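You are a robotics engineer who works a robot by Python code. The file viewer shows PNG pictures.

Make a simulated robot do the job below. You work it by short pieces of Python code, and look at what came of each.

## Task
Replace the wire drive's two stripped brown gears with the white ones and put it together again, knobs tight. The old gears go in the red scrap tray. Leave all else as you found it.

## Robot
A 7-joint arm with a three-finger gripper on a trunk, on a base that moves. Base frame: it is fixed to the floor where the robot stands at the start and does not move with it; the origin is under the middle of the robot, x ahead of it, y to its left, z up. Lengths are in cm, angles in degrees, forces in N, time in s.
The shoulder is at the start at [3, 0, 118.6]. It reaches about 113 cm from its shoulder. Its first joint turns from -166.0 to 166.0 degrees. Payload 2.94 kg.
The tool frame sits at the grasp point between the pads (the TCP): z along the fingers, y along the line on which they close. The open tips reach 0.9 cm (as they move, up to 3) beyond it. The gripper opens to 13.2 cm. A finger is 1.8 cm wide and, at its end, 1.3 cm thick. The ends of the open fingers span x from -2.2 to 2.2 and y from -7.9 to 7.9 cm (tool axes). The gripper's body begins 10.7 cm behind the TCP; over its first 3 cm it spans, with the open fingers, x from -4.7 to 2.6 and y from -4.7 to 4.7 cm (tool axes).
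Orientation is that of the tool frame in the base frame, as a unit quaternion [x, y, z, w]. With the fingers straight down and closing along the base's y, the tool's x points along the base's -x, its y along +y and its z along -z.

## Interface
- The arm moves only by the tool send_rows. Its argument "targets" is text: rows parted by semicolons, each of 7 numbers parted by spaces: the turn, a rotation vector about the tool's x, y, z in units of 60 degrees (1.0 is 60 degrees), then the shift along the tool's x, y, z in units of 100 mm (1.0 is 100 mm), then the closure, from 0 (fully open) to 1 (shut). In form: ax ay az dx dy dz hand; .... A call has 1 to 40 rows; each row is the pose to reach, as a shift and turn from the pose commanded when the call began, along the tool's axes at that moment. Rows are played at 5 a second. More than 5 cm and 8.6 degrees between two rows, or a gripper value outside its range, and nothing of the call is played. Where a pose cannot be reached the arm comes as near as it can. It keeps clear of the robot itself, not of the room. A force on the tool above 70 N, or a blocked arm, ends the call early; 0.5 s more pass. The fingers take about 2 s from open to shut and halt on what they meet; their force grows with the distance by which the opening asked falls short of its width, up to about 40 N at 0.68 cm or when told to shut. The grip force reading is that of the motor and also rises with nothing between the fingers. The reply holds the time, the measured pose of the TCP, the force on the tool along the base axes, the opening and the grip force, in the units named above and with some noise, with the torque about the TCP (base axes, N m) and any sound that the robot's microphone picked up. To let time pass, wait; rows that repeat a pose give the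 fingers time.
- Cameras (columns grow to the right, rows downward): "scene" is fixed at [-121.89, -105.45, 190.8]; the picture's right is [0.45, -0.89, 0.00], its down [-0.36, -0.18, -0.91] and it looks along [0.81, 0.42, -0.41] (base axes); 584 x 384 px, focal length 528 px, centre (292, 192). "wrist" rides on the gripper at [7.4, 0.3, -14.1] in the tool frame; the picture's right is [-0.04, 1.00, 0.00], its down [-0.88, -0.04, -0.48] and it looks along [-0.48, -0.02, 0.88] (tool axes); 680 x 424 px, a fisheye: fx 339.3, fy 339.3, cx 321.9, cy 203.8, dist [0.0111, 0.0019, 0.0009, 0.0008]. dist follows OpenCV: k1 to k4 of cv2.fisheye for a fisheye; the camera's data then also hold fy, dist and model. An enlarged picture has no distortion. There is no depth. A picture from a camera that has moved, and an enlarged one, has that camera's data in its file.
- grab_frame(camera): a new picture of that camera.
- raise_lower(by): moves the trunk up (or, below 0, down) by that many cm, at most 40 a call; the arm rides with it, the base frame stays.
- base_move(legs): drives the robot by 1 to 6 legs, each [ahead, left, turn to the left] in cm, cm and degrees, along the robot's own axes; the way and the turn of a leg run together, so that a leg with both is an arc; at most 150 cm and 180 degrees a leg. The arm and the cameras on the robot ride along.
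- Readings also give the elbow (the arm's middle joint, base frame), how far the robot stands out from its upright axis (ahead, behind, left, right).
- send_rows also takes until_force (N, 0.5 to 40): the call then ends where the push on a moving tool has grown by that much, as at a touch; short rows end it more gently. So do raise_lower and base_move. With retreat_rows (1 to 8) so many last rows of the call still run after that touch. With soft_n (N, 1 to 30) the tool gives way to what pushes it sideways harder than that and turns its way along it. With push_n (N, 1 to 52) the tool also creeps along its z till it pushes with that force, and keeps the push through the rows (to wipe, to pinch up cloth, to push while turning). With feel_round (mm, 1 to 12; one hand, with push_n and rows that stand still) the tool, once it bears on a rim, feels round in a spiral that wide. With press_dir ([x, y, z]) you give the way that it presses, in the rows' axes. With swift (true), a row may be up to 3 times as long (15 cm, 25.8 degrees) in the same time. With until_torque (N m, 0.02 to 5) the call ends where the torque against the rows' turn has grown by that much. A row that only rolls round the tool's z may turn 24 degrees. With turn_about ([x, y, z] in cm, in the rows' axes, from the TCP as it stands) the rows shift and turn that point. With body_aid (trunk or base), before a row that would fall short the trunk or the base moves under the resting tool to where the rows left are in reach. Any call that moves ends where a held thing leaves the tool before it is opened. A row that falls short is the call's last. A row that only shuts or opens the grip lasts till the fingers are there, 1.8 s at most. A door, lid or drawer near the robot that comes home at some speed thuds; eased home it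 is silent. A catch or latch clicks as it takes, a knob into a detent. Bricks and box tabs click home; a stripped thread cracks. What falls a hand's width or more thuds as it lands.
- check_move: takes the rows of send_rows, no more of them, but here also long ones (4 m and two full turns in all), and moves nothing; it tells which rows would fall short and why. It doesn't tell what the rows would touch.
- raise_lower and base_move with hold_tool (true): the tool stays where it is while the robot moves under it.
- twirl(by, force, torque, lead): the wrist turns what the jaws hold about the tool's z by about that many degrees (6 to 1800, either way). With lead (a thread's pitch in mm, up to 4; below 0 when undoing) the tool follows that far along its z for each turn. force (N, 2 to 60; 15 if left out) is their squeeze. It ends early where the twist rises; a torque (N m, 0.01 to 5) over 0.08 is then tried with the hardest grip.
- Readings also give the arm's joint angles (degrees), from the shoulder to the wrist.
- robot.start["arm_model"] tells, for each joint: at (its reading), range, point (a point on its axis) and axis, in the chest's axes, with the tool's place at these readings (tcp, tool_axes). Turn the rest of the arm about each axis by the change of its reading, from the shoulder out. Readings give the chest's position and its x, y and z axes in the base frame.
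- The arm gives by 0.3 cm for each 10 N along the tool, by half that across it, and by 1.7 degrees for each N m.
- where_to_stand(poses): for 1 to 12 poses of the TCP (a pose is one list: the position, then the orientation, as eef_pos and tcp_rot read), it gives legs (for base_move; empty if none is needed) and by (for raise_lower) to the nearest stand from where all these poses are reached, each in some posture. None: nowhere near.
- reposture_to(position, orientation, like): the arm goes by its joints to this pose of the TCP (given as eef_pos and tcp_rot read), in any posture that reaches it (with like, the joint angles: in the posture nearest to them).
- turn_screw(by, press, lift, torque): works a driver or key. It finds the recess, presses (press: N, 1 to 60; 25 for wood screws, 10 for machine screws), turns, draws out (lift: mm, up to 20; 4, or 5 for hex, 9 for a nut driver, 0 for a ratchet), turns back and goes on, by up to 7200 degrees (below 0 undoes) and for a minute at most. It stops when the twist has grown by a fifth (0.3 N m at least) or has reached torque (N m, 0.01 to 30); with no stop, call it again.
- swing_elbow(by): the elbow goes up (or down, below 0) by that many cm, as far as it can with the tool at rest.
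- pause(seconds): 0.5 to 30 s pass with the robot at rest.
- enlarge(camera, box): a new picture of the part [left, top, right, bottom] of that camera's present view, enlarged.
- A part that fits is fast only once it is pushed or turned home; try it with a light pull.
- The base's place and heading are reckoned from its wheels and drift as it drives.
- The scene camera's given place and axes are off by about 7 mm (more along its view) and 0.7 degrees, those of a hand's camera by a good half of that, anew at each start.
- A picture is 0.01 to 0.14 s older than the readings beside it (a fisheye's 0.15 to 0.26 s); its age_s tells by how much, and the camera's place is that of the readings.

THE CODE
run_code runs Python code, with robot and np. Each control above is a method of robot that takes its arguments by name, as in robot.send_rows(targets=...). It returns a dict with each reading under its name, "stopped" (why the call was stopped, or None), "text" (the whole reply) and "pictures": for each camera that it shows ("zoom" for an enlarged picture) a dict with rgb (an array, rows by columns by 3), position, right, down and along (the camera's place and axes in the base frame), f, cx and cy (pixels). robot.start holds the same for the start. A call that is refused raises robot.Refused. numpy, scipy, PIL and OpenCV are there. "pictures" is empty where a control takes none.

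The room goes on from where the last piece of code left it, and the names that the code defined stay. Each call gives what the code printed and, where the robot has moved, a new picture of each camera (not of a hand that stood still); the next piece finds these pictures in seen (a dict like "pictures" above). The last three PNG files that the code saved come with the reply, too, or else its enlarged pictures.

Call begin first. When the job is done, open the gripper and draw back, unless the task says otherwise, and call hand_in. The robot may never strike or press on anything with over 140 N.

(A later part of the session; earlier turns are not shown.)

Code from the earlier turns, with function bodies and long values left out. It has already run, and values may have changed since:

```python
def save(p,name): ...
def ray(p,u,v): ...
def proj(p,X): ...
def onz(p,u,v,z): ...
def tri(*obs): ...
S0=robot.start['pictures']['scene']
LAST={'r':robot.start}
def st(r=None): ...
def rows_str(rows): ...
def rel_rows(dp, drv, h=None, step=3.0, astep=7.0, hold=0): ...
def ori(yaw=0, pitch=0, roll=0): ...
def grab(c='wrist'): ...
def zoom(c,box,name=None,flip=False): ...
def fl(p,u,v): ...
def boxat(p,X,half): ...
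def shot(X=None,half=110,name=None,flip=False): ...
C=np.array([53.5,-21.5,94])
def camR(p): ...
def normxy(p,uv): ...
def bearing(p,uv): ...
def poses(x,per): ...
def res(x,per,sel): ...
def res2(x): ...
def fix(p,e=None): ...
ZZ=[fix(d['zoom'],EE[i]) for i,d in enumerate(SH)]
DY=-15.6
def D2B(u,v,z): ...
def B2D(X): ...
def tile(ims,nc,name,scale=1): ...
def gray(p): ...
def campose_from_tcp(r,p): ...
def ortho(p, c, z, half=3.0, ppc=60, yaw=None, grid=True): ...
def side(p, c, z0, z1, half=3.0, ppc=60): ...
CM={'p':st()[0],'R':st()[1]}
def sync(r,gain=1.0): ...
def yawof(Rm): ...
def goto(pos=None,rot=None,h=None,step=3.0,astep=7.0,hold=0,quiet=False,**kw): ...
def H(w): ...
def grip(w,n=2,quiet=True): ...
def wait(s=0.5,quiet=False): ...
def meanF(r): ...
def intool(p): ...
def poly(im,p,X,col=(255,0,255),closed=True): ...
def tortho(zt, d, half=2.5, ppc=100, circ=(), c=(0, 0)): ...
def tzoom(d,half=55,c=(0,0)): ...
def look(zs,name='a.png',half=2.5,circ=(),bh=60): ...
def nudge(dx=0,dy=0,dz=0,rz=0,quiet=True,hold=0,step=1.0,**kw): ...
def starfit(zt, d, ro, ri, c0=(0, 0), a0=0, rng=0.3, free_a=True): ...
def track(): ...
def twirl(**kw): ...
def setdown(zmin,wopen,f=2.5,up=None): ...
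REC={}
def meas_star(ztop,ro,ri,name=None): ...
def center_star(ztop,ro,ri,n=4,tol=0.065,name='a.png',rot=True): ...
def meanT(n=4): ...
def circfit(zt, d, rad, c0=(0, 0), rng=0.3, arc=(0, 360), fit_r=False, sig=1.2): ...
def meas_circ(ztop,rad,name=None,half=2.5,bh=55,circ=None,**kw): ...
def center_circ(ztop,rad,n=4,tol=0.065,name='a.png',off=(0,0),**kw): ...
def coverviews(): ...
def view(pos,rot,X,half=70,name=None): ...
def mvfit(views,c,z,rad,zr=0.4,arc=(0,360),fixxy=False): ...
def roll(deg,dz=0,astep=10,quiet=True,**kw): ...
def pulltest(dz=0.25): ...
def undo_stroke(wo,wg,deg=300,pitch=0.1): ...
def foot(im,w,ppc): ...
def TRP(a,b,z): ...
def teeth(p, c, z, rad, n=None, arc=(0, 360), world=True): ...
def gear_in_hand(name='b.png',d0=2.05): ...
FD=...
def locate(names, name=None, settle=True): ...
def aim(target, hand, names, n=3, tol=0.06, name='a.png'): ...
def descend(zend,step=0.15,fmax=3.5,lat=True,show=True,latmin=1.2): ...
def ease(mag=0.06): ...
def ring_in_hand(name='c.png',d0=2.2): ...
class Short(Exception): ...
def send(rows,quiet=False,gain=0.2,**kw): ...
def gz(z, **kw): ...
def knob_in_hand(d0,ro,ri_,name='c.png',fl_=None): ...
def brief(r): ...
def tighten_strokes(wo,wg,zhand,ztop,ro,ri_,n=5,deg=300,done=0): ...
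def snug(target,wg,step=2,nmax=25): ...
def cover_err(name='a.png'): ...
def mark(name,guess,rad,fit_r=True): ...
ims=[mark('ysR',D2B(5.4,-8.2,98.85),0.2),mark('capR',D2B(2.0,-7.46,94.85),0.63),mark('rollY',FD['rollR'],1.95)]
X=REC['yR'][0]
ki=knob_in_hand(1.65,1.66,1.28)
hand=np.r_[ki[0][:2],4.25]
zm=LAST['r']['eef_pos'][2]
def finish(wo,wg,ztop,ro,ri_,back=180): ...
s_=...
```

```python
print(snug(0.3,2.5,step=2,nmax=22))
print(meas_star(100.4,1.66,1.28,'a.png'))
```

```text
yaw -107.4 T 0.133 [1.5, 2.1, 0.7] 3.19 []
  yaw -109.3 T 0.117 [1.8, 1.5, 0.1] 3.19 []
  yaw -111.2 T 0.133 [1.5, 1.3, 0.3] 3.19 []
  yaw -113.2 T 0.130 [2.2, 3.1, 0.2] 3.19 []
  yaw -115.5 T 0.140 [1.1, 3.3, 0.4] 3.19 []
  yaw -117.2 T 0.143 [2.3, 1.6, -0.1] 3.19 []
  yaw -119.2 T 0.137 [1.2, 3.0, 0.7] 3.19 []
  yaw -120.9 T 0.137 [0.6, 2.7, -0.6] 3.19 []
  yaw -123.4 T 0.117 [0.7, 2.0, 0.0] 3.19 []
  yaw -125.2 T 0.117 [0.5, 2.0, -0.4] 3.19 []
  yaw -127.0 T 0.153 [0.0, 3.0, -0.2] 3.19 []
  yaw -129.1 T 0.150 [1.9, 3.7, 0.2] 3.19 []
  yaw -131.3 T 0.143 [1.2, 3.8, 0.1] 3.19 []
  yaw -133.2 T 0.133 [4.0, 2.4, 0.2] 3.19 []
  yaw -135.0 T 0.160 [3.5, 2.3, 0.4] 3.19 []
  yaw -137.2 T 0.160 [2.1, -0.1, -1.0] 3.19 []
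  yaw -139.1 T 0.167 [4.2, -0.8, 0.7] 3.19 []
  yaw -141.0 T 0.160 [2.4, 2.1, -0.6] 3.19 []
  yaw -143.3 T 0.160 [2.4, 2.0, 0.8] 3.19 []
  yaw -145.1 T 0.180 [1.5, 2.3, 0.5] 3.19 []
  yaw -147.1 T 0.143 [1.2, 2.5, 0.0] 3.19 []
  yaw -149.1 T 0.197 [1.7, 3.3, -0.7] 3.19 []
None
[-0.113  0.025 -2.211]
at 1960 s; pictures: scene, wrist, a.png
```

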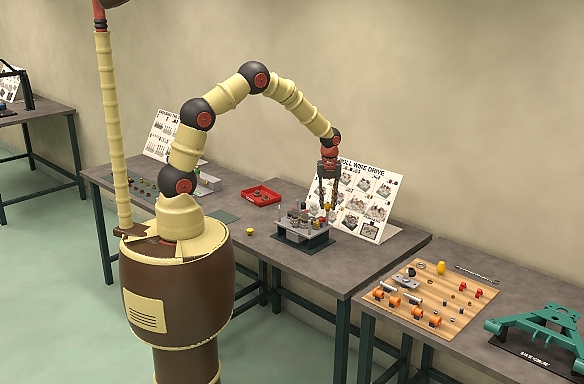

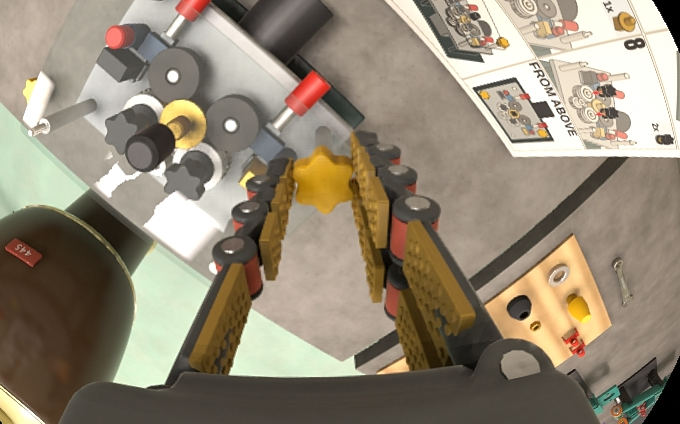

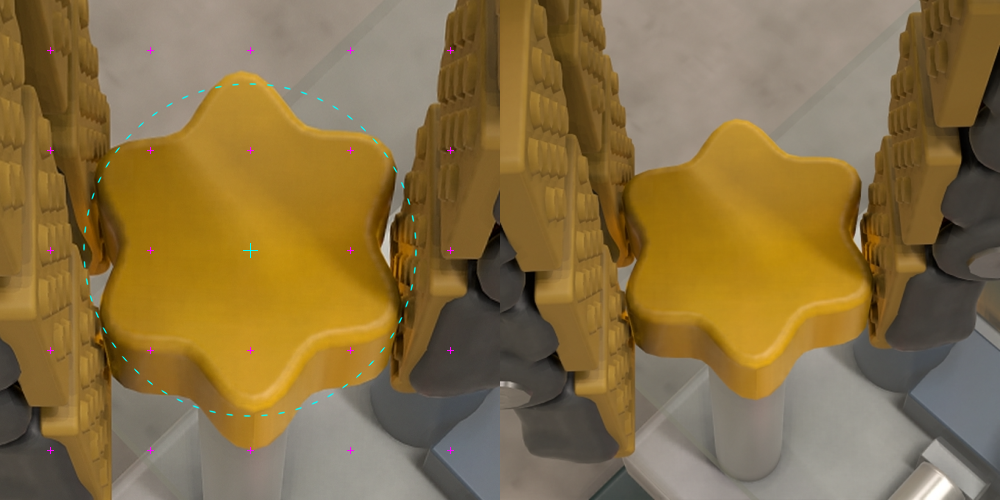

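```python
grip(4.1)
r=roll(-180,astep=15,until_torque=0.15);assert not r['stopped']
center_star(100.4,1.66,1.28,n=4,tol=0.07)
print(snug(0.33,2.5,step=3,nmax=45))
print(meas_star(100.4,1.66,1.28,'a.png'))
u,v=proj(S0,D2B(5.4,-8.2,99))[0];zoom('scene',[u-18,v-12,u+18,v+12],'c.png')
```

```text
star [ 0.039 -0.019 -2.415] [  5.31  -8.14 102.04]
  star [ 0.005 -0.071 -0.021] [  5.33  -8.16 102.03]
  star [-0.079 -0.024 -0.057] [  5.33  -8.22 102.1 ]
  star [-0.026  0.028 -0.075] [  5.36  -8.26 102.11]
  yaw 30.4 T 0.167 [-1.9, 0.8, 0.2] 3.21 []
  yaw 27.1 T 0.170 [-2.8, 1.1, 0.4] 3.21 []
  yaw 24.2 T 0.213 [-3.2, 0.3, -0.5] 3.21 []
  yaw 21.2 T 0.187 [-2.3, -2.6, 0.1] 3.21 []
  yaw 18.3 T 0.203 [-2.4, -2.6, 0.1] 3.21 []
  yaw 15.6 T 0.180 [-2.3, -2.2, 0.1] 3.21 []
  yaw 12.1 T 0.223 [-2.5, -1.4, 0.5] 3.21 []
  yaw 9.4 T 0.193 [-1.1, 0.5, 1.0] 3.21 []
  yaw 6.4 T 0.227 [0.4, 3.7, 0.4] 3.21 []
  yaw 3.4 T 0.203 [-1.4, 3.1, -1.3] 3.21 []
  yaw 0.8 T 0.230 [-2.8, 0.4, 0.3] 3.21 []
  yaw -2.7 T 0.223 [-3.1, 0.9, 0.4] 3.14 []
  yaw -5.5 T 0.243 [-2.8, 0.7, 0.1] 3.14 []
  yaw -8.4 T 0.250 [-4.4, 0.9, 3.5] 3.14 []
  yaw -11.6 T 0.243 [-2.1, 0.6, -0.1] 3.14 []
  yaw -14.5 T 0.250 [-3.0, 1.3, 0.9] 3.14 []
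  yaw -17.5 T 0.207 [-3.4, 1.0, -0.1] 3.14 []
  yaw -20.3 T 0.273 [-2.8, 0.6, -0.3] 3.14 []
  yaw -23.5 T 0.240 [-2.9, 0.9, -0.7] 3.14 []
  yaw -26.3 T 0.250 [-3.0, 1.1, -0.3] 3.14 []
  yaw -29.7 T 0.270 [-2.6, 1.0, 0.7] 3.14 []
  yaw -32.6 T 0.250 [-2.2, 1.3, -0.2] 3.14 []
  yaw -35.4 T 0.253 [-1.5, 2.7, 0.5] 3.14 []
  yaw -38.5 T 0.260 [-0.4, 2.0, -0.3] 3.14 []
  yaw -41.3 T 0.267 [-2.0, 2.1, 0.1] 3.14 []
  yaw -44.7 T 0.267 [-2.9, 1.6, 1.2] 3.14 []
  yaw -47.8 T 0.223 [-2.5, 2.5, 0.6] 3.14 []
  yaw -50.3 T 0.313 [-3.2, 1.3, 0.0] 3.14 []
  yaw -53.7 T 0.270 [-2.3, 2.7, 0.2] 3.14 []
  yaw -56.5 T 0.280 [-0.7, 3.0, -0.3] 3.14 []
  yaw -59.3 T 0.277 [-1.1, 4.7, -0.1] 3.14 []
  yaw -62.4 T 0.320 [-2.2, 5.0, 0.4] 3.14 []
  yaw -65.3 T 0.333 [-0.5, 5.8, 0.0] 3.14 []
0.3333333333333333
[ -0.111  -0.013 -13.881]
at 2020 s; pictures: scene, wrist, a.png, c.png
```

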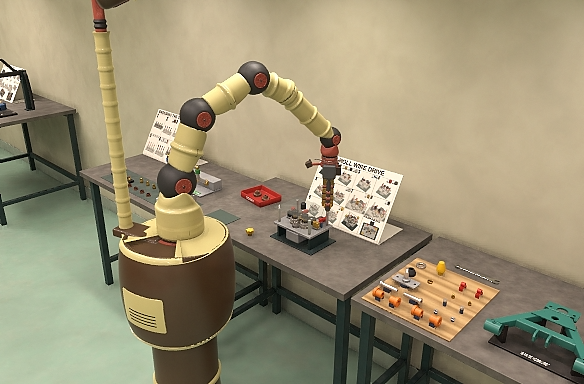

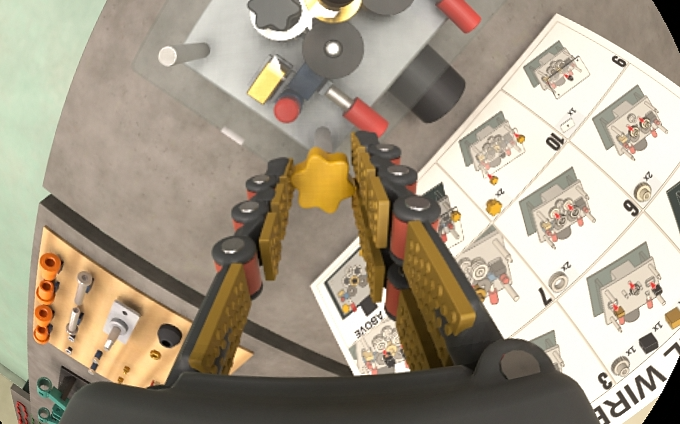

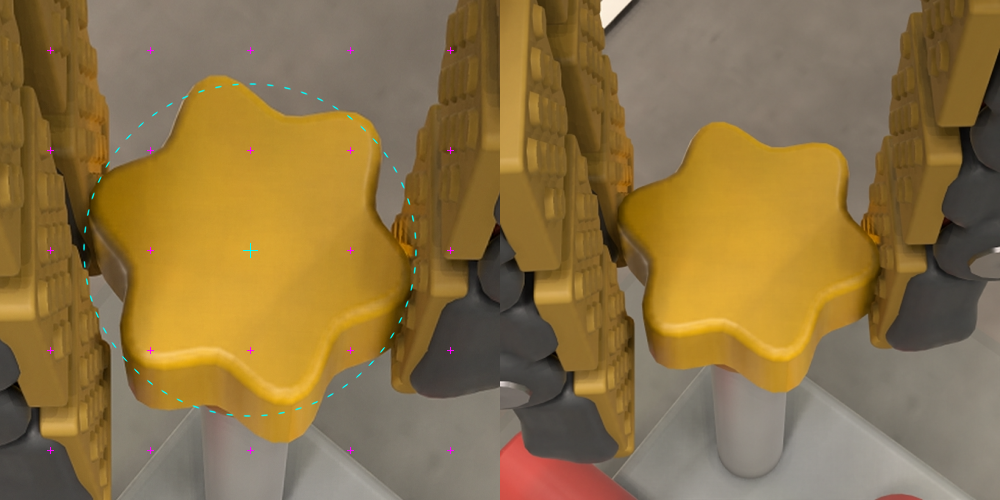

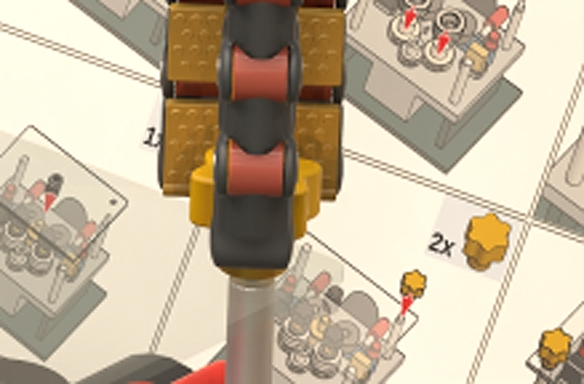

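```python
print([k for k in LAST['r'].keys()])
r=grip(4.4,quiet=False)
r=gz(105,step=0.4,quiet=True);gz(109,quiet=True)
X=REC['yL'][0]
goto([X[0],X[1],109],ori(DY),h=H(4.5),quiet=True);print(LAST['r']['joint angles'])
gz(90.6,quiet=True,step=1.5)
center_star(86.35,1.66,1.28,n=3,tol=0.1)
r=gz(88.0,step=0.2,until_force=3)
center_star(86.35,1.66,1.28,n=6,tol=0.055)
r=grip(3.5);r=grip(2.7,quiet=False)
r=gz(90.5,step=0.2);r=wait()
ki=knob_in_hand(1.65,1.66,1.28)
gz(109,quiet=True)
goto(D2B(-5.55,8.25,109),ori(60),quiet=True)
goto(D2B(-5.55,8.25,107),ori(120),quiet=True)
goto(D2B(-5.55,8.25,103.7),ori(120),until_force=4,step=1)
hand=np.r_[ki[0][:2],4.25]
aim(FD['ysL'],hand,['capL','pinY'],n=5,tol=0.05,name='b.png')
```

```text
['stopped', 'text', 'time_s', 'eef_pos', 'tcp_rot', 'force', 'mean force', 'torque', 'grip_width', 'finger_force', 'joint angles', 'elbow', 'trunk travel left (down, up)', 'robot x, y, heading', 'stands out', 'chest position', 'chest axes', 'stops so far', 'pictures']
t2021 pos [56.22, -31.81, 102.01] D [ 5.3  -8.21] yaw -66.1 tilt [-0.1  0.2] F [0.5, 0.2, 0.1] T [0.01, 0.0, 0.01] w 4.41 ff 0.1 j7 34.8 stop: None
   > mean force: [-0.2, 1.65, 0.12]
[1.4, -6.3, 35.0, 109.6, 0.0, 41.3, 14.5]
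  star [ 0.283 -0.25  -2.257] [-12.83  18.7   90.55]
  star [ 0.004 -0.017 -0.054] [-13.06  18.53  90.47]
t2040 pos [45.7, -1.17, 88.13] D [-13.07  18.48] yaw -13.8 tilt [ 0.1 -0.1] F [-0.3, 1.0, -0.1] T [0.0, -0.01, 0.0] w 4.41 ff 0.1 j7 12.4 stop: None
  star [-0.068  0.011 -0.013] [-13.06  18.51  88.05]
  star [-0.024  0.069 -0.094] [-12.98  18.49  88.06]
  star [ 0.013 -0.11  -0.025] [-12.95  18.54  88.06]
  star [-0.023  0.022 -0.124] [-12.97  18.46  88.06]
t2045 pos [45.97, -1.06, 88.14] D [-12.84  18.65] yaw -13.6 tilt [-0.  -0.3] F [-0.3, 0.1, 0.2] T [0.01, -0.02, 0.02] w 3.19 ff 21.4 j7 12.8 stop: None
   > mean force: [-0.19, 0.08, -0.07]
t2048 pos [45.97, -1.15, 90.41] D [-12.82  18.57] yaw -13.6 tilt [-0.  -0.3] F [0.0, -0.2, -0.7] T [-0.03, -0.01, -0.01] w 3.19 ff 20.9 j7 12.7 stop: None
t2049 pos [46.0, -1.13, 90.44] D [-12.79  18.6 ] yaw -13.6 tilt [-0.  -0.3] F [0.2, 0.1, 0.5] T [-0.04, 0.01, 0.0] w 3.19 ff 21.3 j7 12.7 stop: None
   > mean force: [0.08, 0.2, -0.68]
knob [0.064 0.016 0.205] flange None
t2058 pos [50.07, -13.05, 103.63] D [-5.67  8.21] yaw 120.1 tilt [-0.1  0.2] F [-0.3, -0.1, -0.4] T [0.03, 0.0, 0.01] w 3.16 ff 21.7 j7 -136.1 stop: None
    capL [ -5.6    8.32 103.68] 8.211
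    pinY [ -5.57   8.31 103.68] 12.582
  aim error [0.04  0.071] cmd [ -5.59   8.23 103.68]
    capL [ -5.51   8.48 103.64] 8.036
    pinY [ -5.51   8.43 103.64] 12.894
  aim error [-0.063 -0.043] cmd [ -5.61   8.31 103.64]
    capL [ -5.51   8.48 103.61] 8.248
    pinY [ -5.52   8.42 103.61] 12.756
  aim error [-0.06 -0.04] cmd [ -5.65   8.28 103.61]
    capL [ -5.57   8.39 103.6 ] 8.001
    pinY [ -5.58   8.34 103.6 ] 12.83
  aim error [0.019 0.024] cmd [ -5.73   8.28 103.6 ]
at 2061 s; pictures: scene, wrist, a.png, c.png, b.png
```

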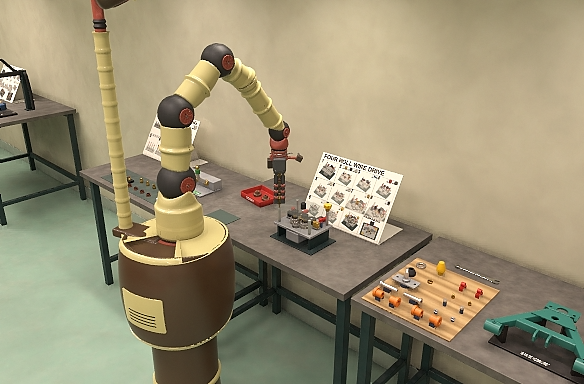

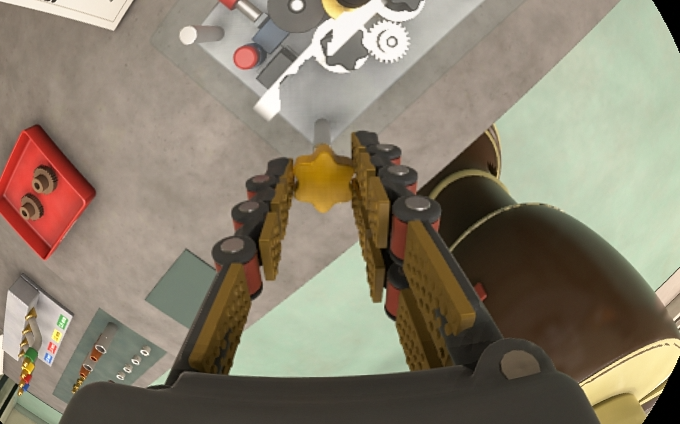

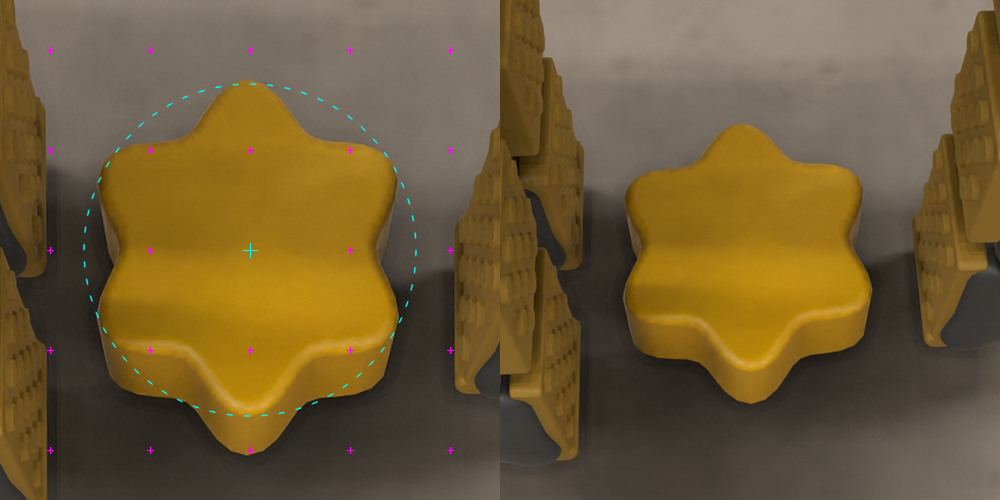

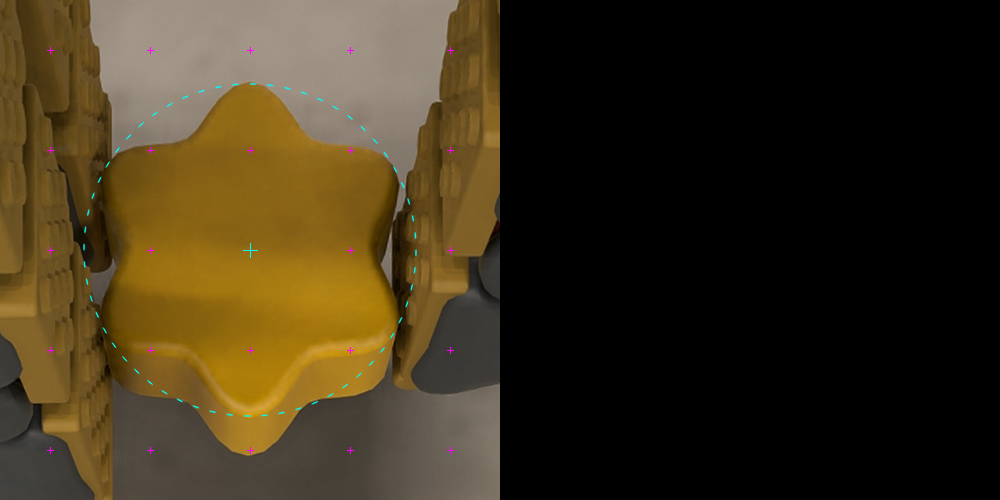

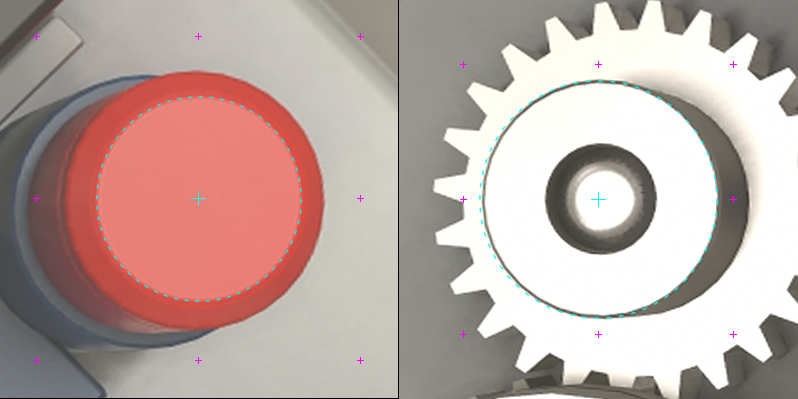

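```python
s_=descend(101.9,step=0.12,fmax=3.2,latmin=1.2);print(s_)
zm=LAST['r']['eef_pos'][2]
assert s_=='force' and zm<102.75,zm
for k in range(5):
    r=roll(54,dz=0.012,astep=10,until_torque=0.15);stp=r['stopped'];r=wait(0.5,True)
    print(round(yawof(CM['R'])),r['eef_pos'],meanF(r),r['torque'])
    if stp: break
nudge(dz=-0.2)
off=pulltest()
assert not off
s_=tighten_strokes(4.1,2.7,102.15,100.8,1.66,1.28,n=4,deg=240,done=270);print(s_)
```

```text
z 103.48 103.47 [ 0.34  0.1  -0.44] [0.01, 0.01, -0.03] 3.16
  z 103.37 103.45 [-0.38  0.02 -0.34] [0.01, -0.03, -0.01] 3.16
  z 103.26 103.36 [-0.1  -0.09 -0.46] [0.02, -0.01, 0.03] 3.16
  z 103.14 103.14 [ 0.45 -0.06 -0.24] [0.02, 0.04, -0.02] 3.16
  z 103.03 103.14 [ 0.25  0.06 -0.17] [0.04, -0.04, 0.0] 3.16
  z 102.93 103.12 [0.78 0.12 1.01] [-0.05, -0.02, -0.04] 3.16
  z 102.81 102.96 [ 1.27 -0.35  2.46] [-0.01, -0.07, 0.0] 3.16
     eased [1.04 0.47 0.  ]
  z 102.71 102.81 [-0.15  0.76 -0.1 ] [0.08, 0.02, -0.02] 3.16
  z 102.58 102.5 [ 0.89  0.49 -0.11] [0.04, -0.05, -0.01] 3.16
  z 102.46 102.46 [1.52 1.79 0.3 ] [0.07, -0.06, -0.01] 3.16
     eased [ 2.25  0.51 -1.65]
  z 102.36 102.52 [ 1.54 -0.82  0.91] [-0.01, -0.06, 0.01] 3.16
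     eased [ 1.47 -1.25  1.69]
  z 102.24 102.52 [ 0.52 -0.59  5.98] [0.01, -0.02, 0.06] 3.16
force
66 [50.25, -13.01, 102.51] [ 0.34 -0.92  3.92] [-0.02, -0.01, 0.0]
12 [50.18, -13.1, 102.43] [ 0.33 -1.24  4.11] [-0.04, 0.02, 0.03]
-42 [50.14, -13.1, 102.41] [ 0.51 -0.86  4.07] [-0.01, -0.04, 0.01]
-96 [50.04, -13.0, 102.37] [-1.2  -2.82  4.79] [-0.04, -0.03, 0.01]
-150 [50.06, -12.97, 102.35] [-2.59 -0.23  4.41] [-0.01, 0.0, 0.04]
  pull -0.0 -10.9 on
  star [0.068 0.061 3.297] [ -5.54   8.31 102.21]
  star [0.033 0.07  3.203] [ -5.53   8.29 102.25]
t2104 pos [50.17, -13.03, 102.08] D [-5.58  8.25] yaw -150.0 tilt [-0.1 -0. ] F [-2.5, 0.2, 1.8] T [-0.1, -0.03, 0.05] w 3.15 ff 17.9 j7 134.3 stop: None
  star [ 0.014 -0.015  3.351] [ -5.54   8.28 102.11]
t2118 pos [50.19, -13.03, 102.08] D [-5.56  8.26] yaw -150.2 tilt [0.2 0.1] F [0.0, 0.6, 0.9] T [0.04, -0.02, 0.06] w 3.19 ff 18.7 j7 134.4 stop: None
  star [-0.044 -0.063  3.373] [ -5.64   8.17 102.15]
t2133 pos [50.13, -12.97, 102.04] D [-5.63  8.3 ] yaw -150.1 tilt [0.1 0. ] F [0.9, 2.5, 0.0] T [0.0, -0.02, 0.07] w 3.19 ff 18.1 j7 134.3 stop: None
  star [0.051 0.011 3.228] [ -5.66   8.22 102.16]
t2148 pos [50.16, -12.95, 102.17] D [-5.61  8.33] yaw -150.0 tilt [0. 0.] F [-1.1, 1.8, 2.2] T [0.03, 0.0, -0.01] w 3.16 ff 21.8 j7 134.0 stop: None
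1230.0
at 2148 s; pictures: scene, wrist, a.png
```

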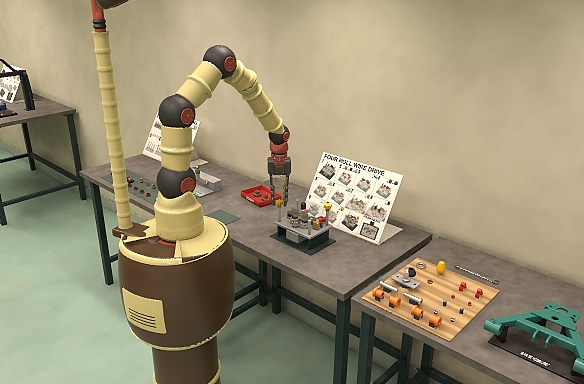

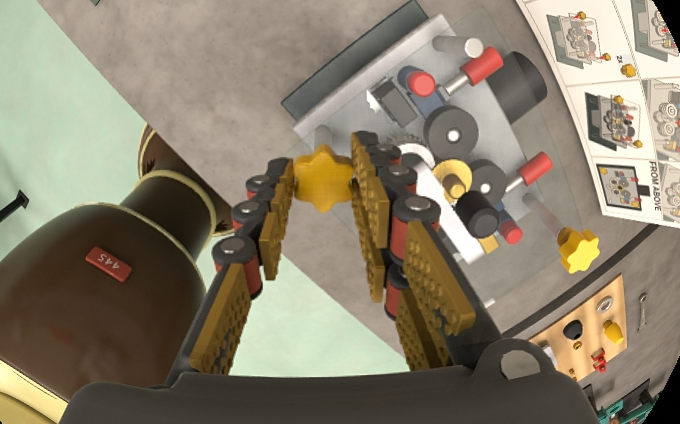

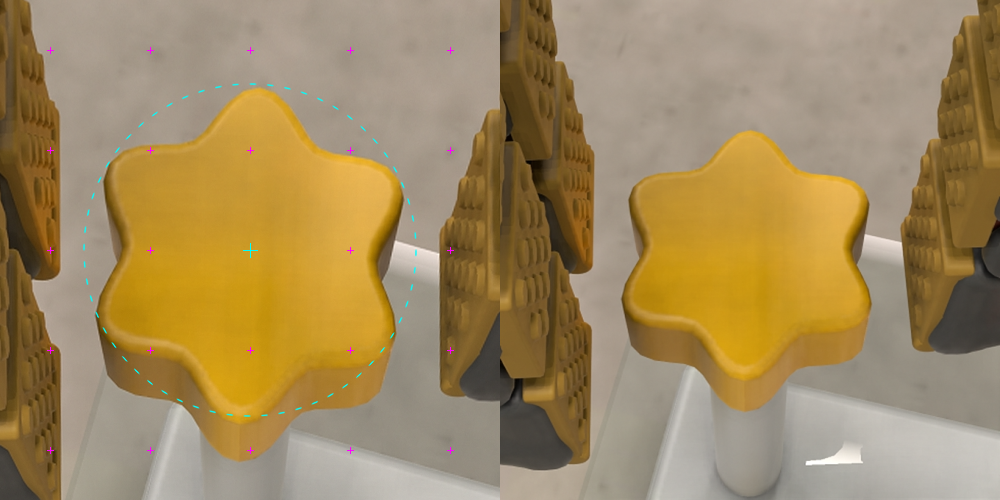

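```python
s_=finish(4.1,2.7,100.45,1.66,1.28,back=240);print(s_)
grip(4.1)
n60=int((120-yawof(CM['R']))//60)*60
r=roll(-min(n60,180),astep=15,until_torque=0.15);assert not r['stopped']
center_star(100.4,1.66,1.28,n=4,tol=0.07)
print(snug(0.31,2.4,step=4,nmax=42))
print(meas_star(100.4,1.66,1.28,'a.png'))
```

```text
star [ 0.012 -0.037  3.127] [ -5.62   8.23 102.15]
  yaw 80.3 T 0.005
  yaw 70.0 T 0.025
  yaw 60.3 T 0.030
  yaw 50.2 T 0.035
  yaw 40.2 T 0.025
  yaw 30.4 T 0.045
  yaw 20.3 T 0.010
  yaw 10.4 T 0.015
  yaw 0.1 T 0.005
  yaw -9.6 T 0.035
  yaw -19.7 T 0.020
  yaw -29.5 T 0.035
  yaw -40.0 T 0.025
  yaw -49.8 T 0.035
  yaw -59.6 T 0.000
  yaw -69.8 T 0.025
  yaw -79.9 T 0.070
  yaw -89.9 T 0.070
  yaw -99.7 T 0.055
  yaw -109.6 T 0.085
  yaw -119.3 T 0.095
  yaw -129.6 T 0.125
  yaw -139.3 T 0.140
rise
  star [-0.007 -0.025  2.417] [ -5.62   8.21 102.1 ]
  star [-0.051 -0.065  0.007] [ -5.64   8.2  102.15]
  star [ 0.024  0.011 -0.24 ] [ -5.55   8.24 102.21]
  yaw 34.2 T 0.133 [1.1, -0.8, 0.2] 3.16 []
  yaw 30.1 T 0.130 [1.1, 0.3, 0.0] 3.16 []
  yaw 26.5 T 0.153 [1.4, -1.8, 0.1] 3.16 []
  yaw 22.0 T 0.067 [-0.4, 3.9, -0.3] 3.16 []
  yaw 17.9 T 0.147 [-1.7, 2.5, -0.1] 3.16 []
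  yaw 14.3 T 0.180 [-1.4, 2.6, -0.3] 3.16 []
  yaw 10.1 T 0.113 [-1.2, 1.1, 0.3] 3.16 []
  yaw 6.0 T 0.177 [-1.4, 1.4, -0.2] 3.16 []
  yaw 2.5 T 0.157 [-1.4, 0.7, -0.2] 3.16 []
  yaw -1.7 T 0.200 [-1.2, 1.0, 0.2] 3.16 []
  yaw -5.7 T 0.197 [-1.4, 1.1, 0.7] 3.18 []
  yaw -9.5 T 0.187 [-2.7, 1.1, -0.1] 3.15 []
  yaw -13.6 T 0.203 [-3.9, -0.4, -0.8] 3.19 []
  yaw -17.5 T 0.220 [-3.3, -0.3, 0.3] 3.2 []
  yaw -21.7 T 0.193 [-1.4, 1.2, -0.3] 3.15 []
  yaw -25.5 T 0.203 [-1.7, 1.3, 0.2] 3.15 []
  yaw -29.5 T 0.207 [-3.5, 1.3, -0.2] 3.15 []
  yaw -33.5 T 0.237 [-1.5, 1.7, -0.2] 3.15 []
  yaw -37.4 T 0.223 [-2.7, 0.1, 0.8] 3.15 []
  yaw -41.5 T 0.257 [-3.9, 0.4, 0.6] 3.15 []
  yaw -45.5 T 0.260 [-3.1, -0.4, 0.2] 3.15 []
  yaw -49.3 T 0.300 [-3.6, -0.7, -0.4] 3.15 []
  yaw -53.4 T 0.273 [-3.7, -1.0, -1.1] 3.15 []
  yaw -57.4 T 0.277 [-2.9, 0.1, 0.2] 3.15 []
  yaw -61.3 T 0.293 [-3.3, 0.1, 0.3] 3.15 []
  yaw -65.3 T 0.290 [-2.9, 1.5, 0.6] 3.15 []
  yaw -69.4 T 0.310 [-1.8, 2.2, 0.5] 3.15 []
0.31
[ 0.037  0.018 -2.714]
at 2258 s; pictures: scene, wrist, a.png
```

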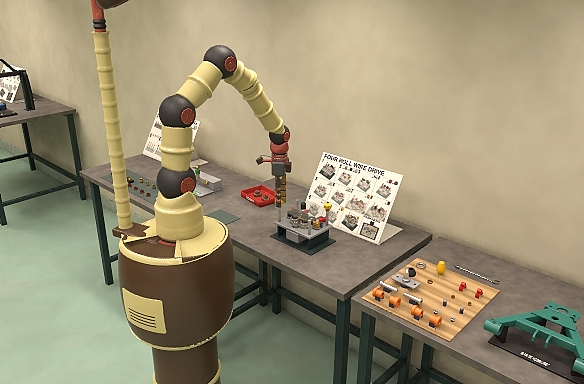

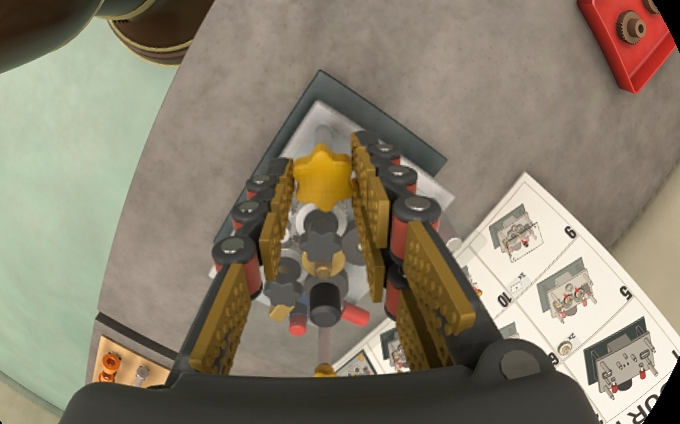

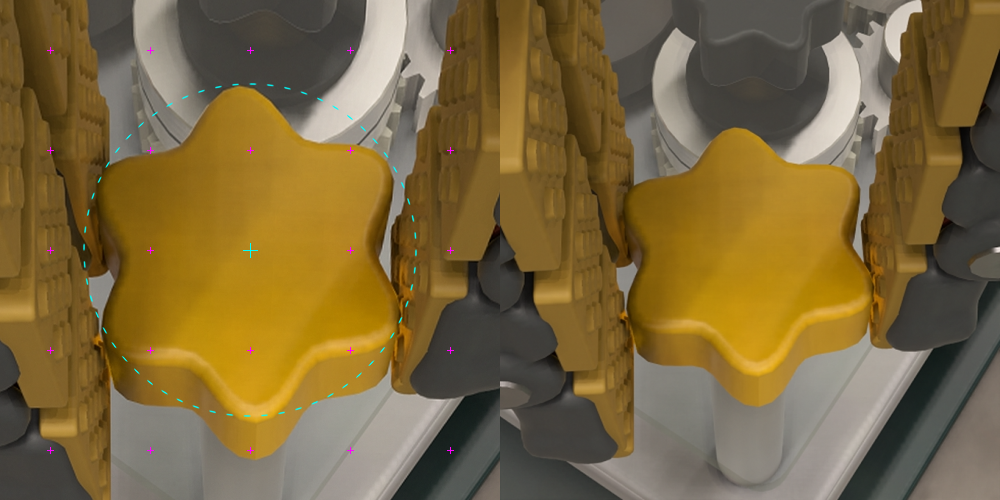

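```python
r=grip(4.4,quiet=False)
s_=meas_star(100.4,1.66,1.28);aL=yawof(CM['R'])-s_[2];print('L',aL%60)
r=gz(105,step=0.4,quiet=True);gz(112,quiet=True)
grip(13.2)
goto(D2B(0,0,113),ori(-12),quiet=True)
wait(8,True)
d=shot(C,125,'a.png',True);zf=fix(d['zoom'])
for nm,c in (('L',D2B(-5.5,8.2,0)),('R',D2B(5.45,-8.2,0))):
    f=starfit(zf,100.4,1.66,1.28,c0=c[:2],rng=0.25);print(nm,B2D([f[0],f[1],0]).round(2),f[2]%60)
print('R at release',(-65.3+13.9)%60)
tile([ortho(ZZ[0],D2B(0,0,0),93.7,10,34,grid=False),ortho(zf,D2B(0,0,0),93.7,10,34,grid=False)],2,'b.png')
zoom('scene',[235,178,345,258],'c.png')
```

```text
t2259 pos [50.24, -13.22, 102.12] D [-5.46  8.09] yaw -70.3 tilt [-0.2  0.1] F [-0.4, -0.1, -0.6] T [0.02, 0.01, -0.01] w 4.42 ff 0.1 j7 54.2 stop: None
   > mean force: [-0.52, 0.76, -0.47]
L 53.242778003037614
L [-5.39  8.14  0.  ] 52.908
R [ 5.55 -8.29  0.  ] 8.268
R at release 8.600000000000001
at 2276 s; pictures: scene, wrist, a.png, b.png, c.png
```

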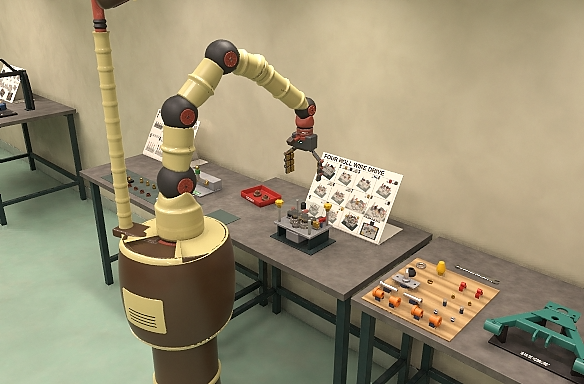

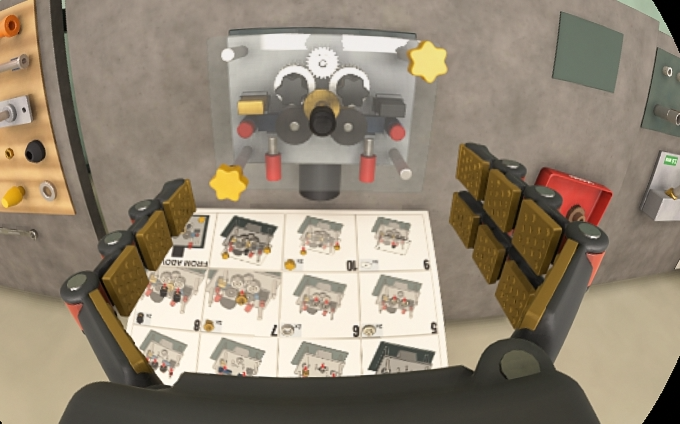

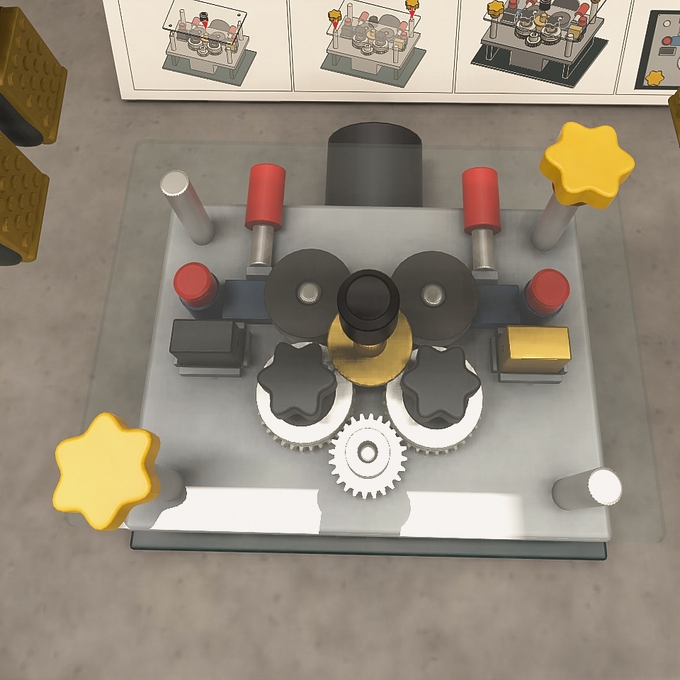

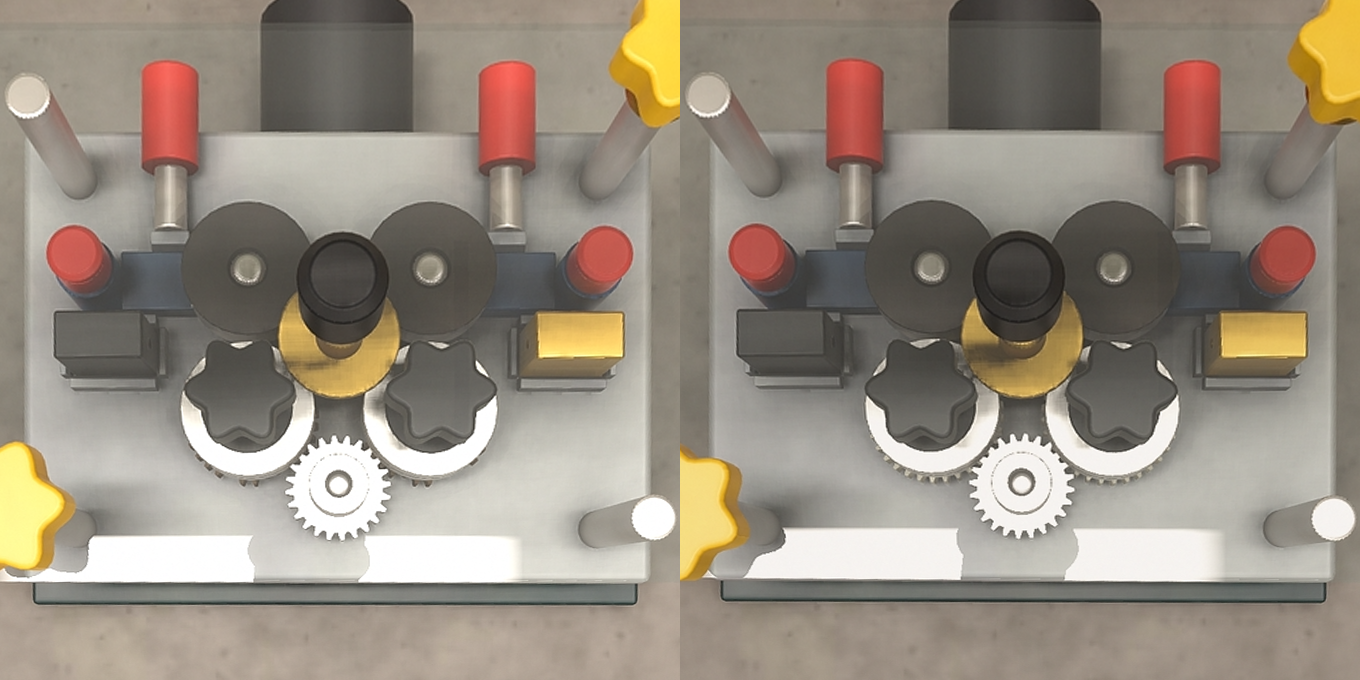

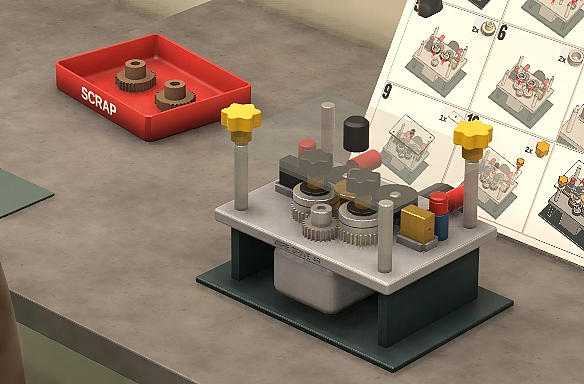

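```python
gz(122,quiet=True)
goto([34,-34,122],ori(0),quiet=True)
r=wait(1)
zoom('scene',[195,170,345,265],'c.png')
```

```text
t2280 pos [34.06, -33.9, 122.03] D [-15.48 -16.18] yaw -0.3 tilt [-0.1  0.1] F [0.2, -0.2, -0.4] T [-0.01, -0.02, 0.01] w 13.19 ff 0.1 j7 -47.5 stop: None
   > mean force: [0.05, 0.18, -0.09]
at 2280 s; pictures: scene, wrist, c.png
```

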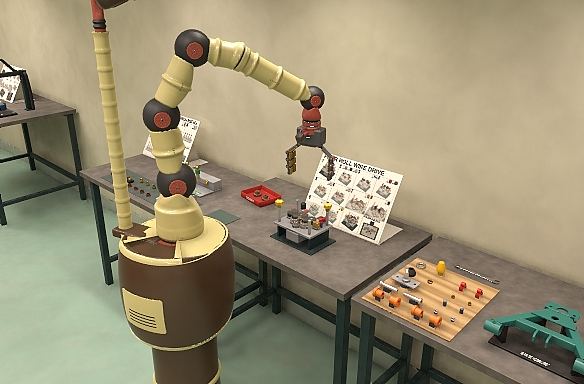

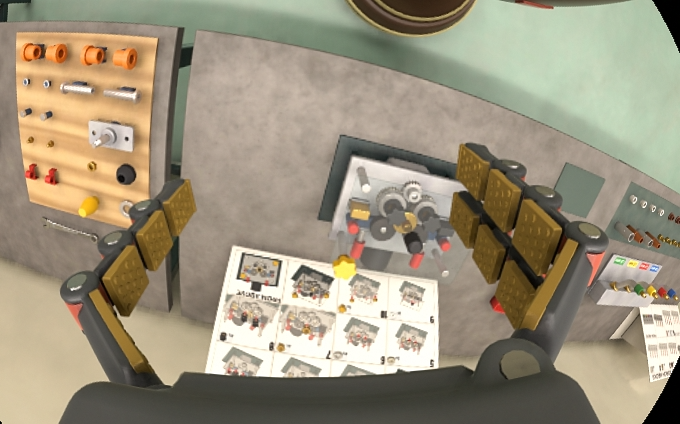

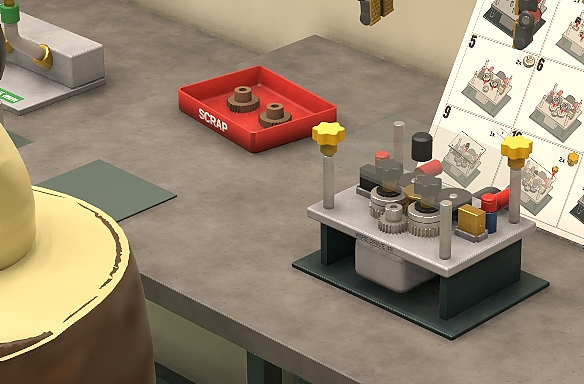

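Request:
hand_in()

```text
Handed in.
```

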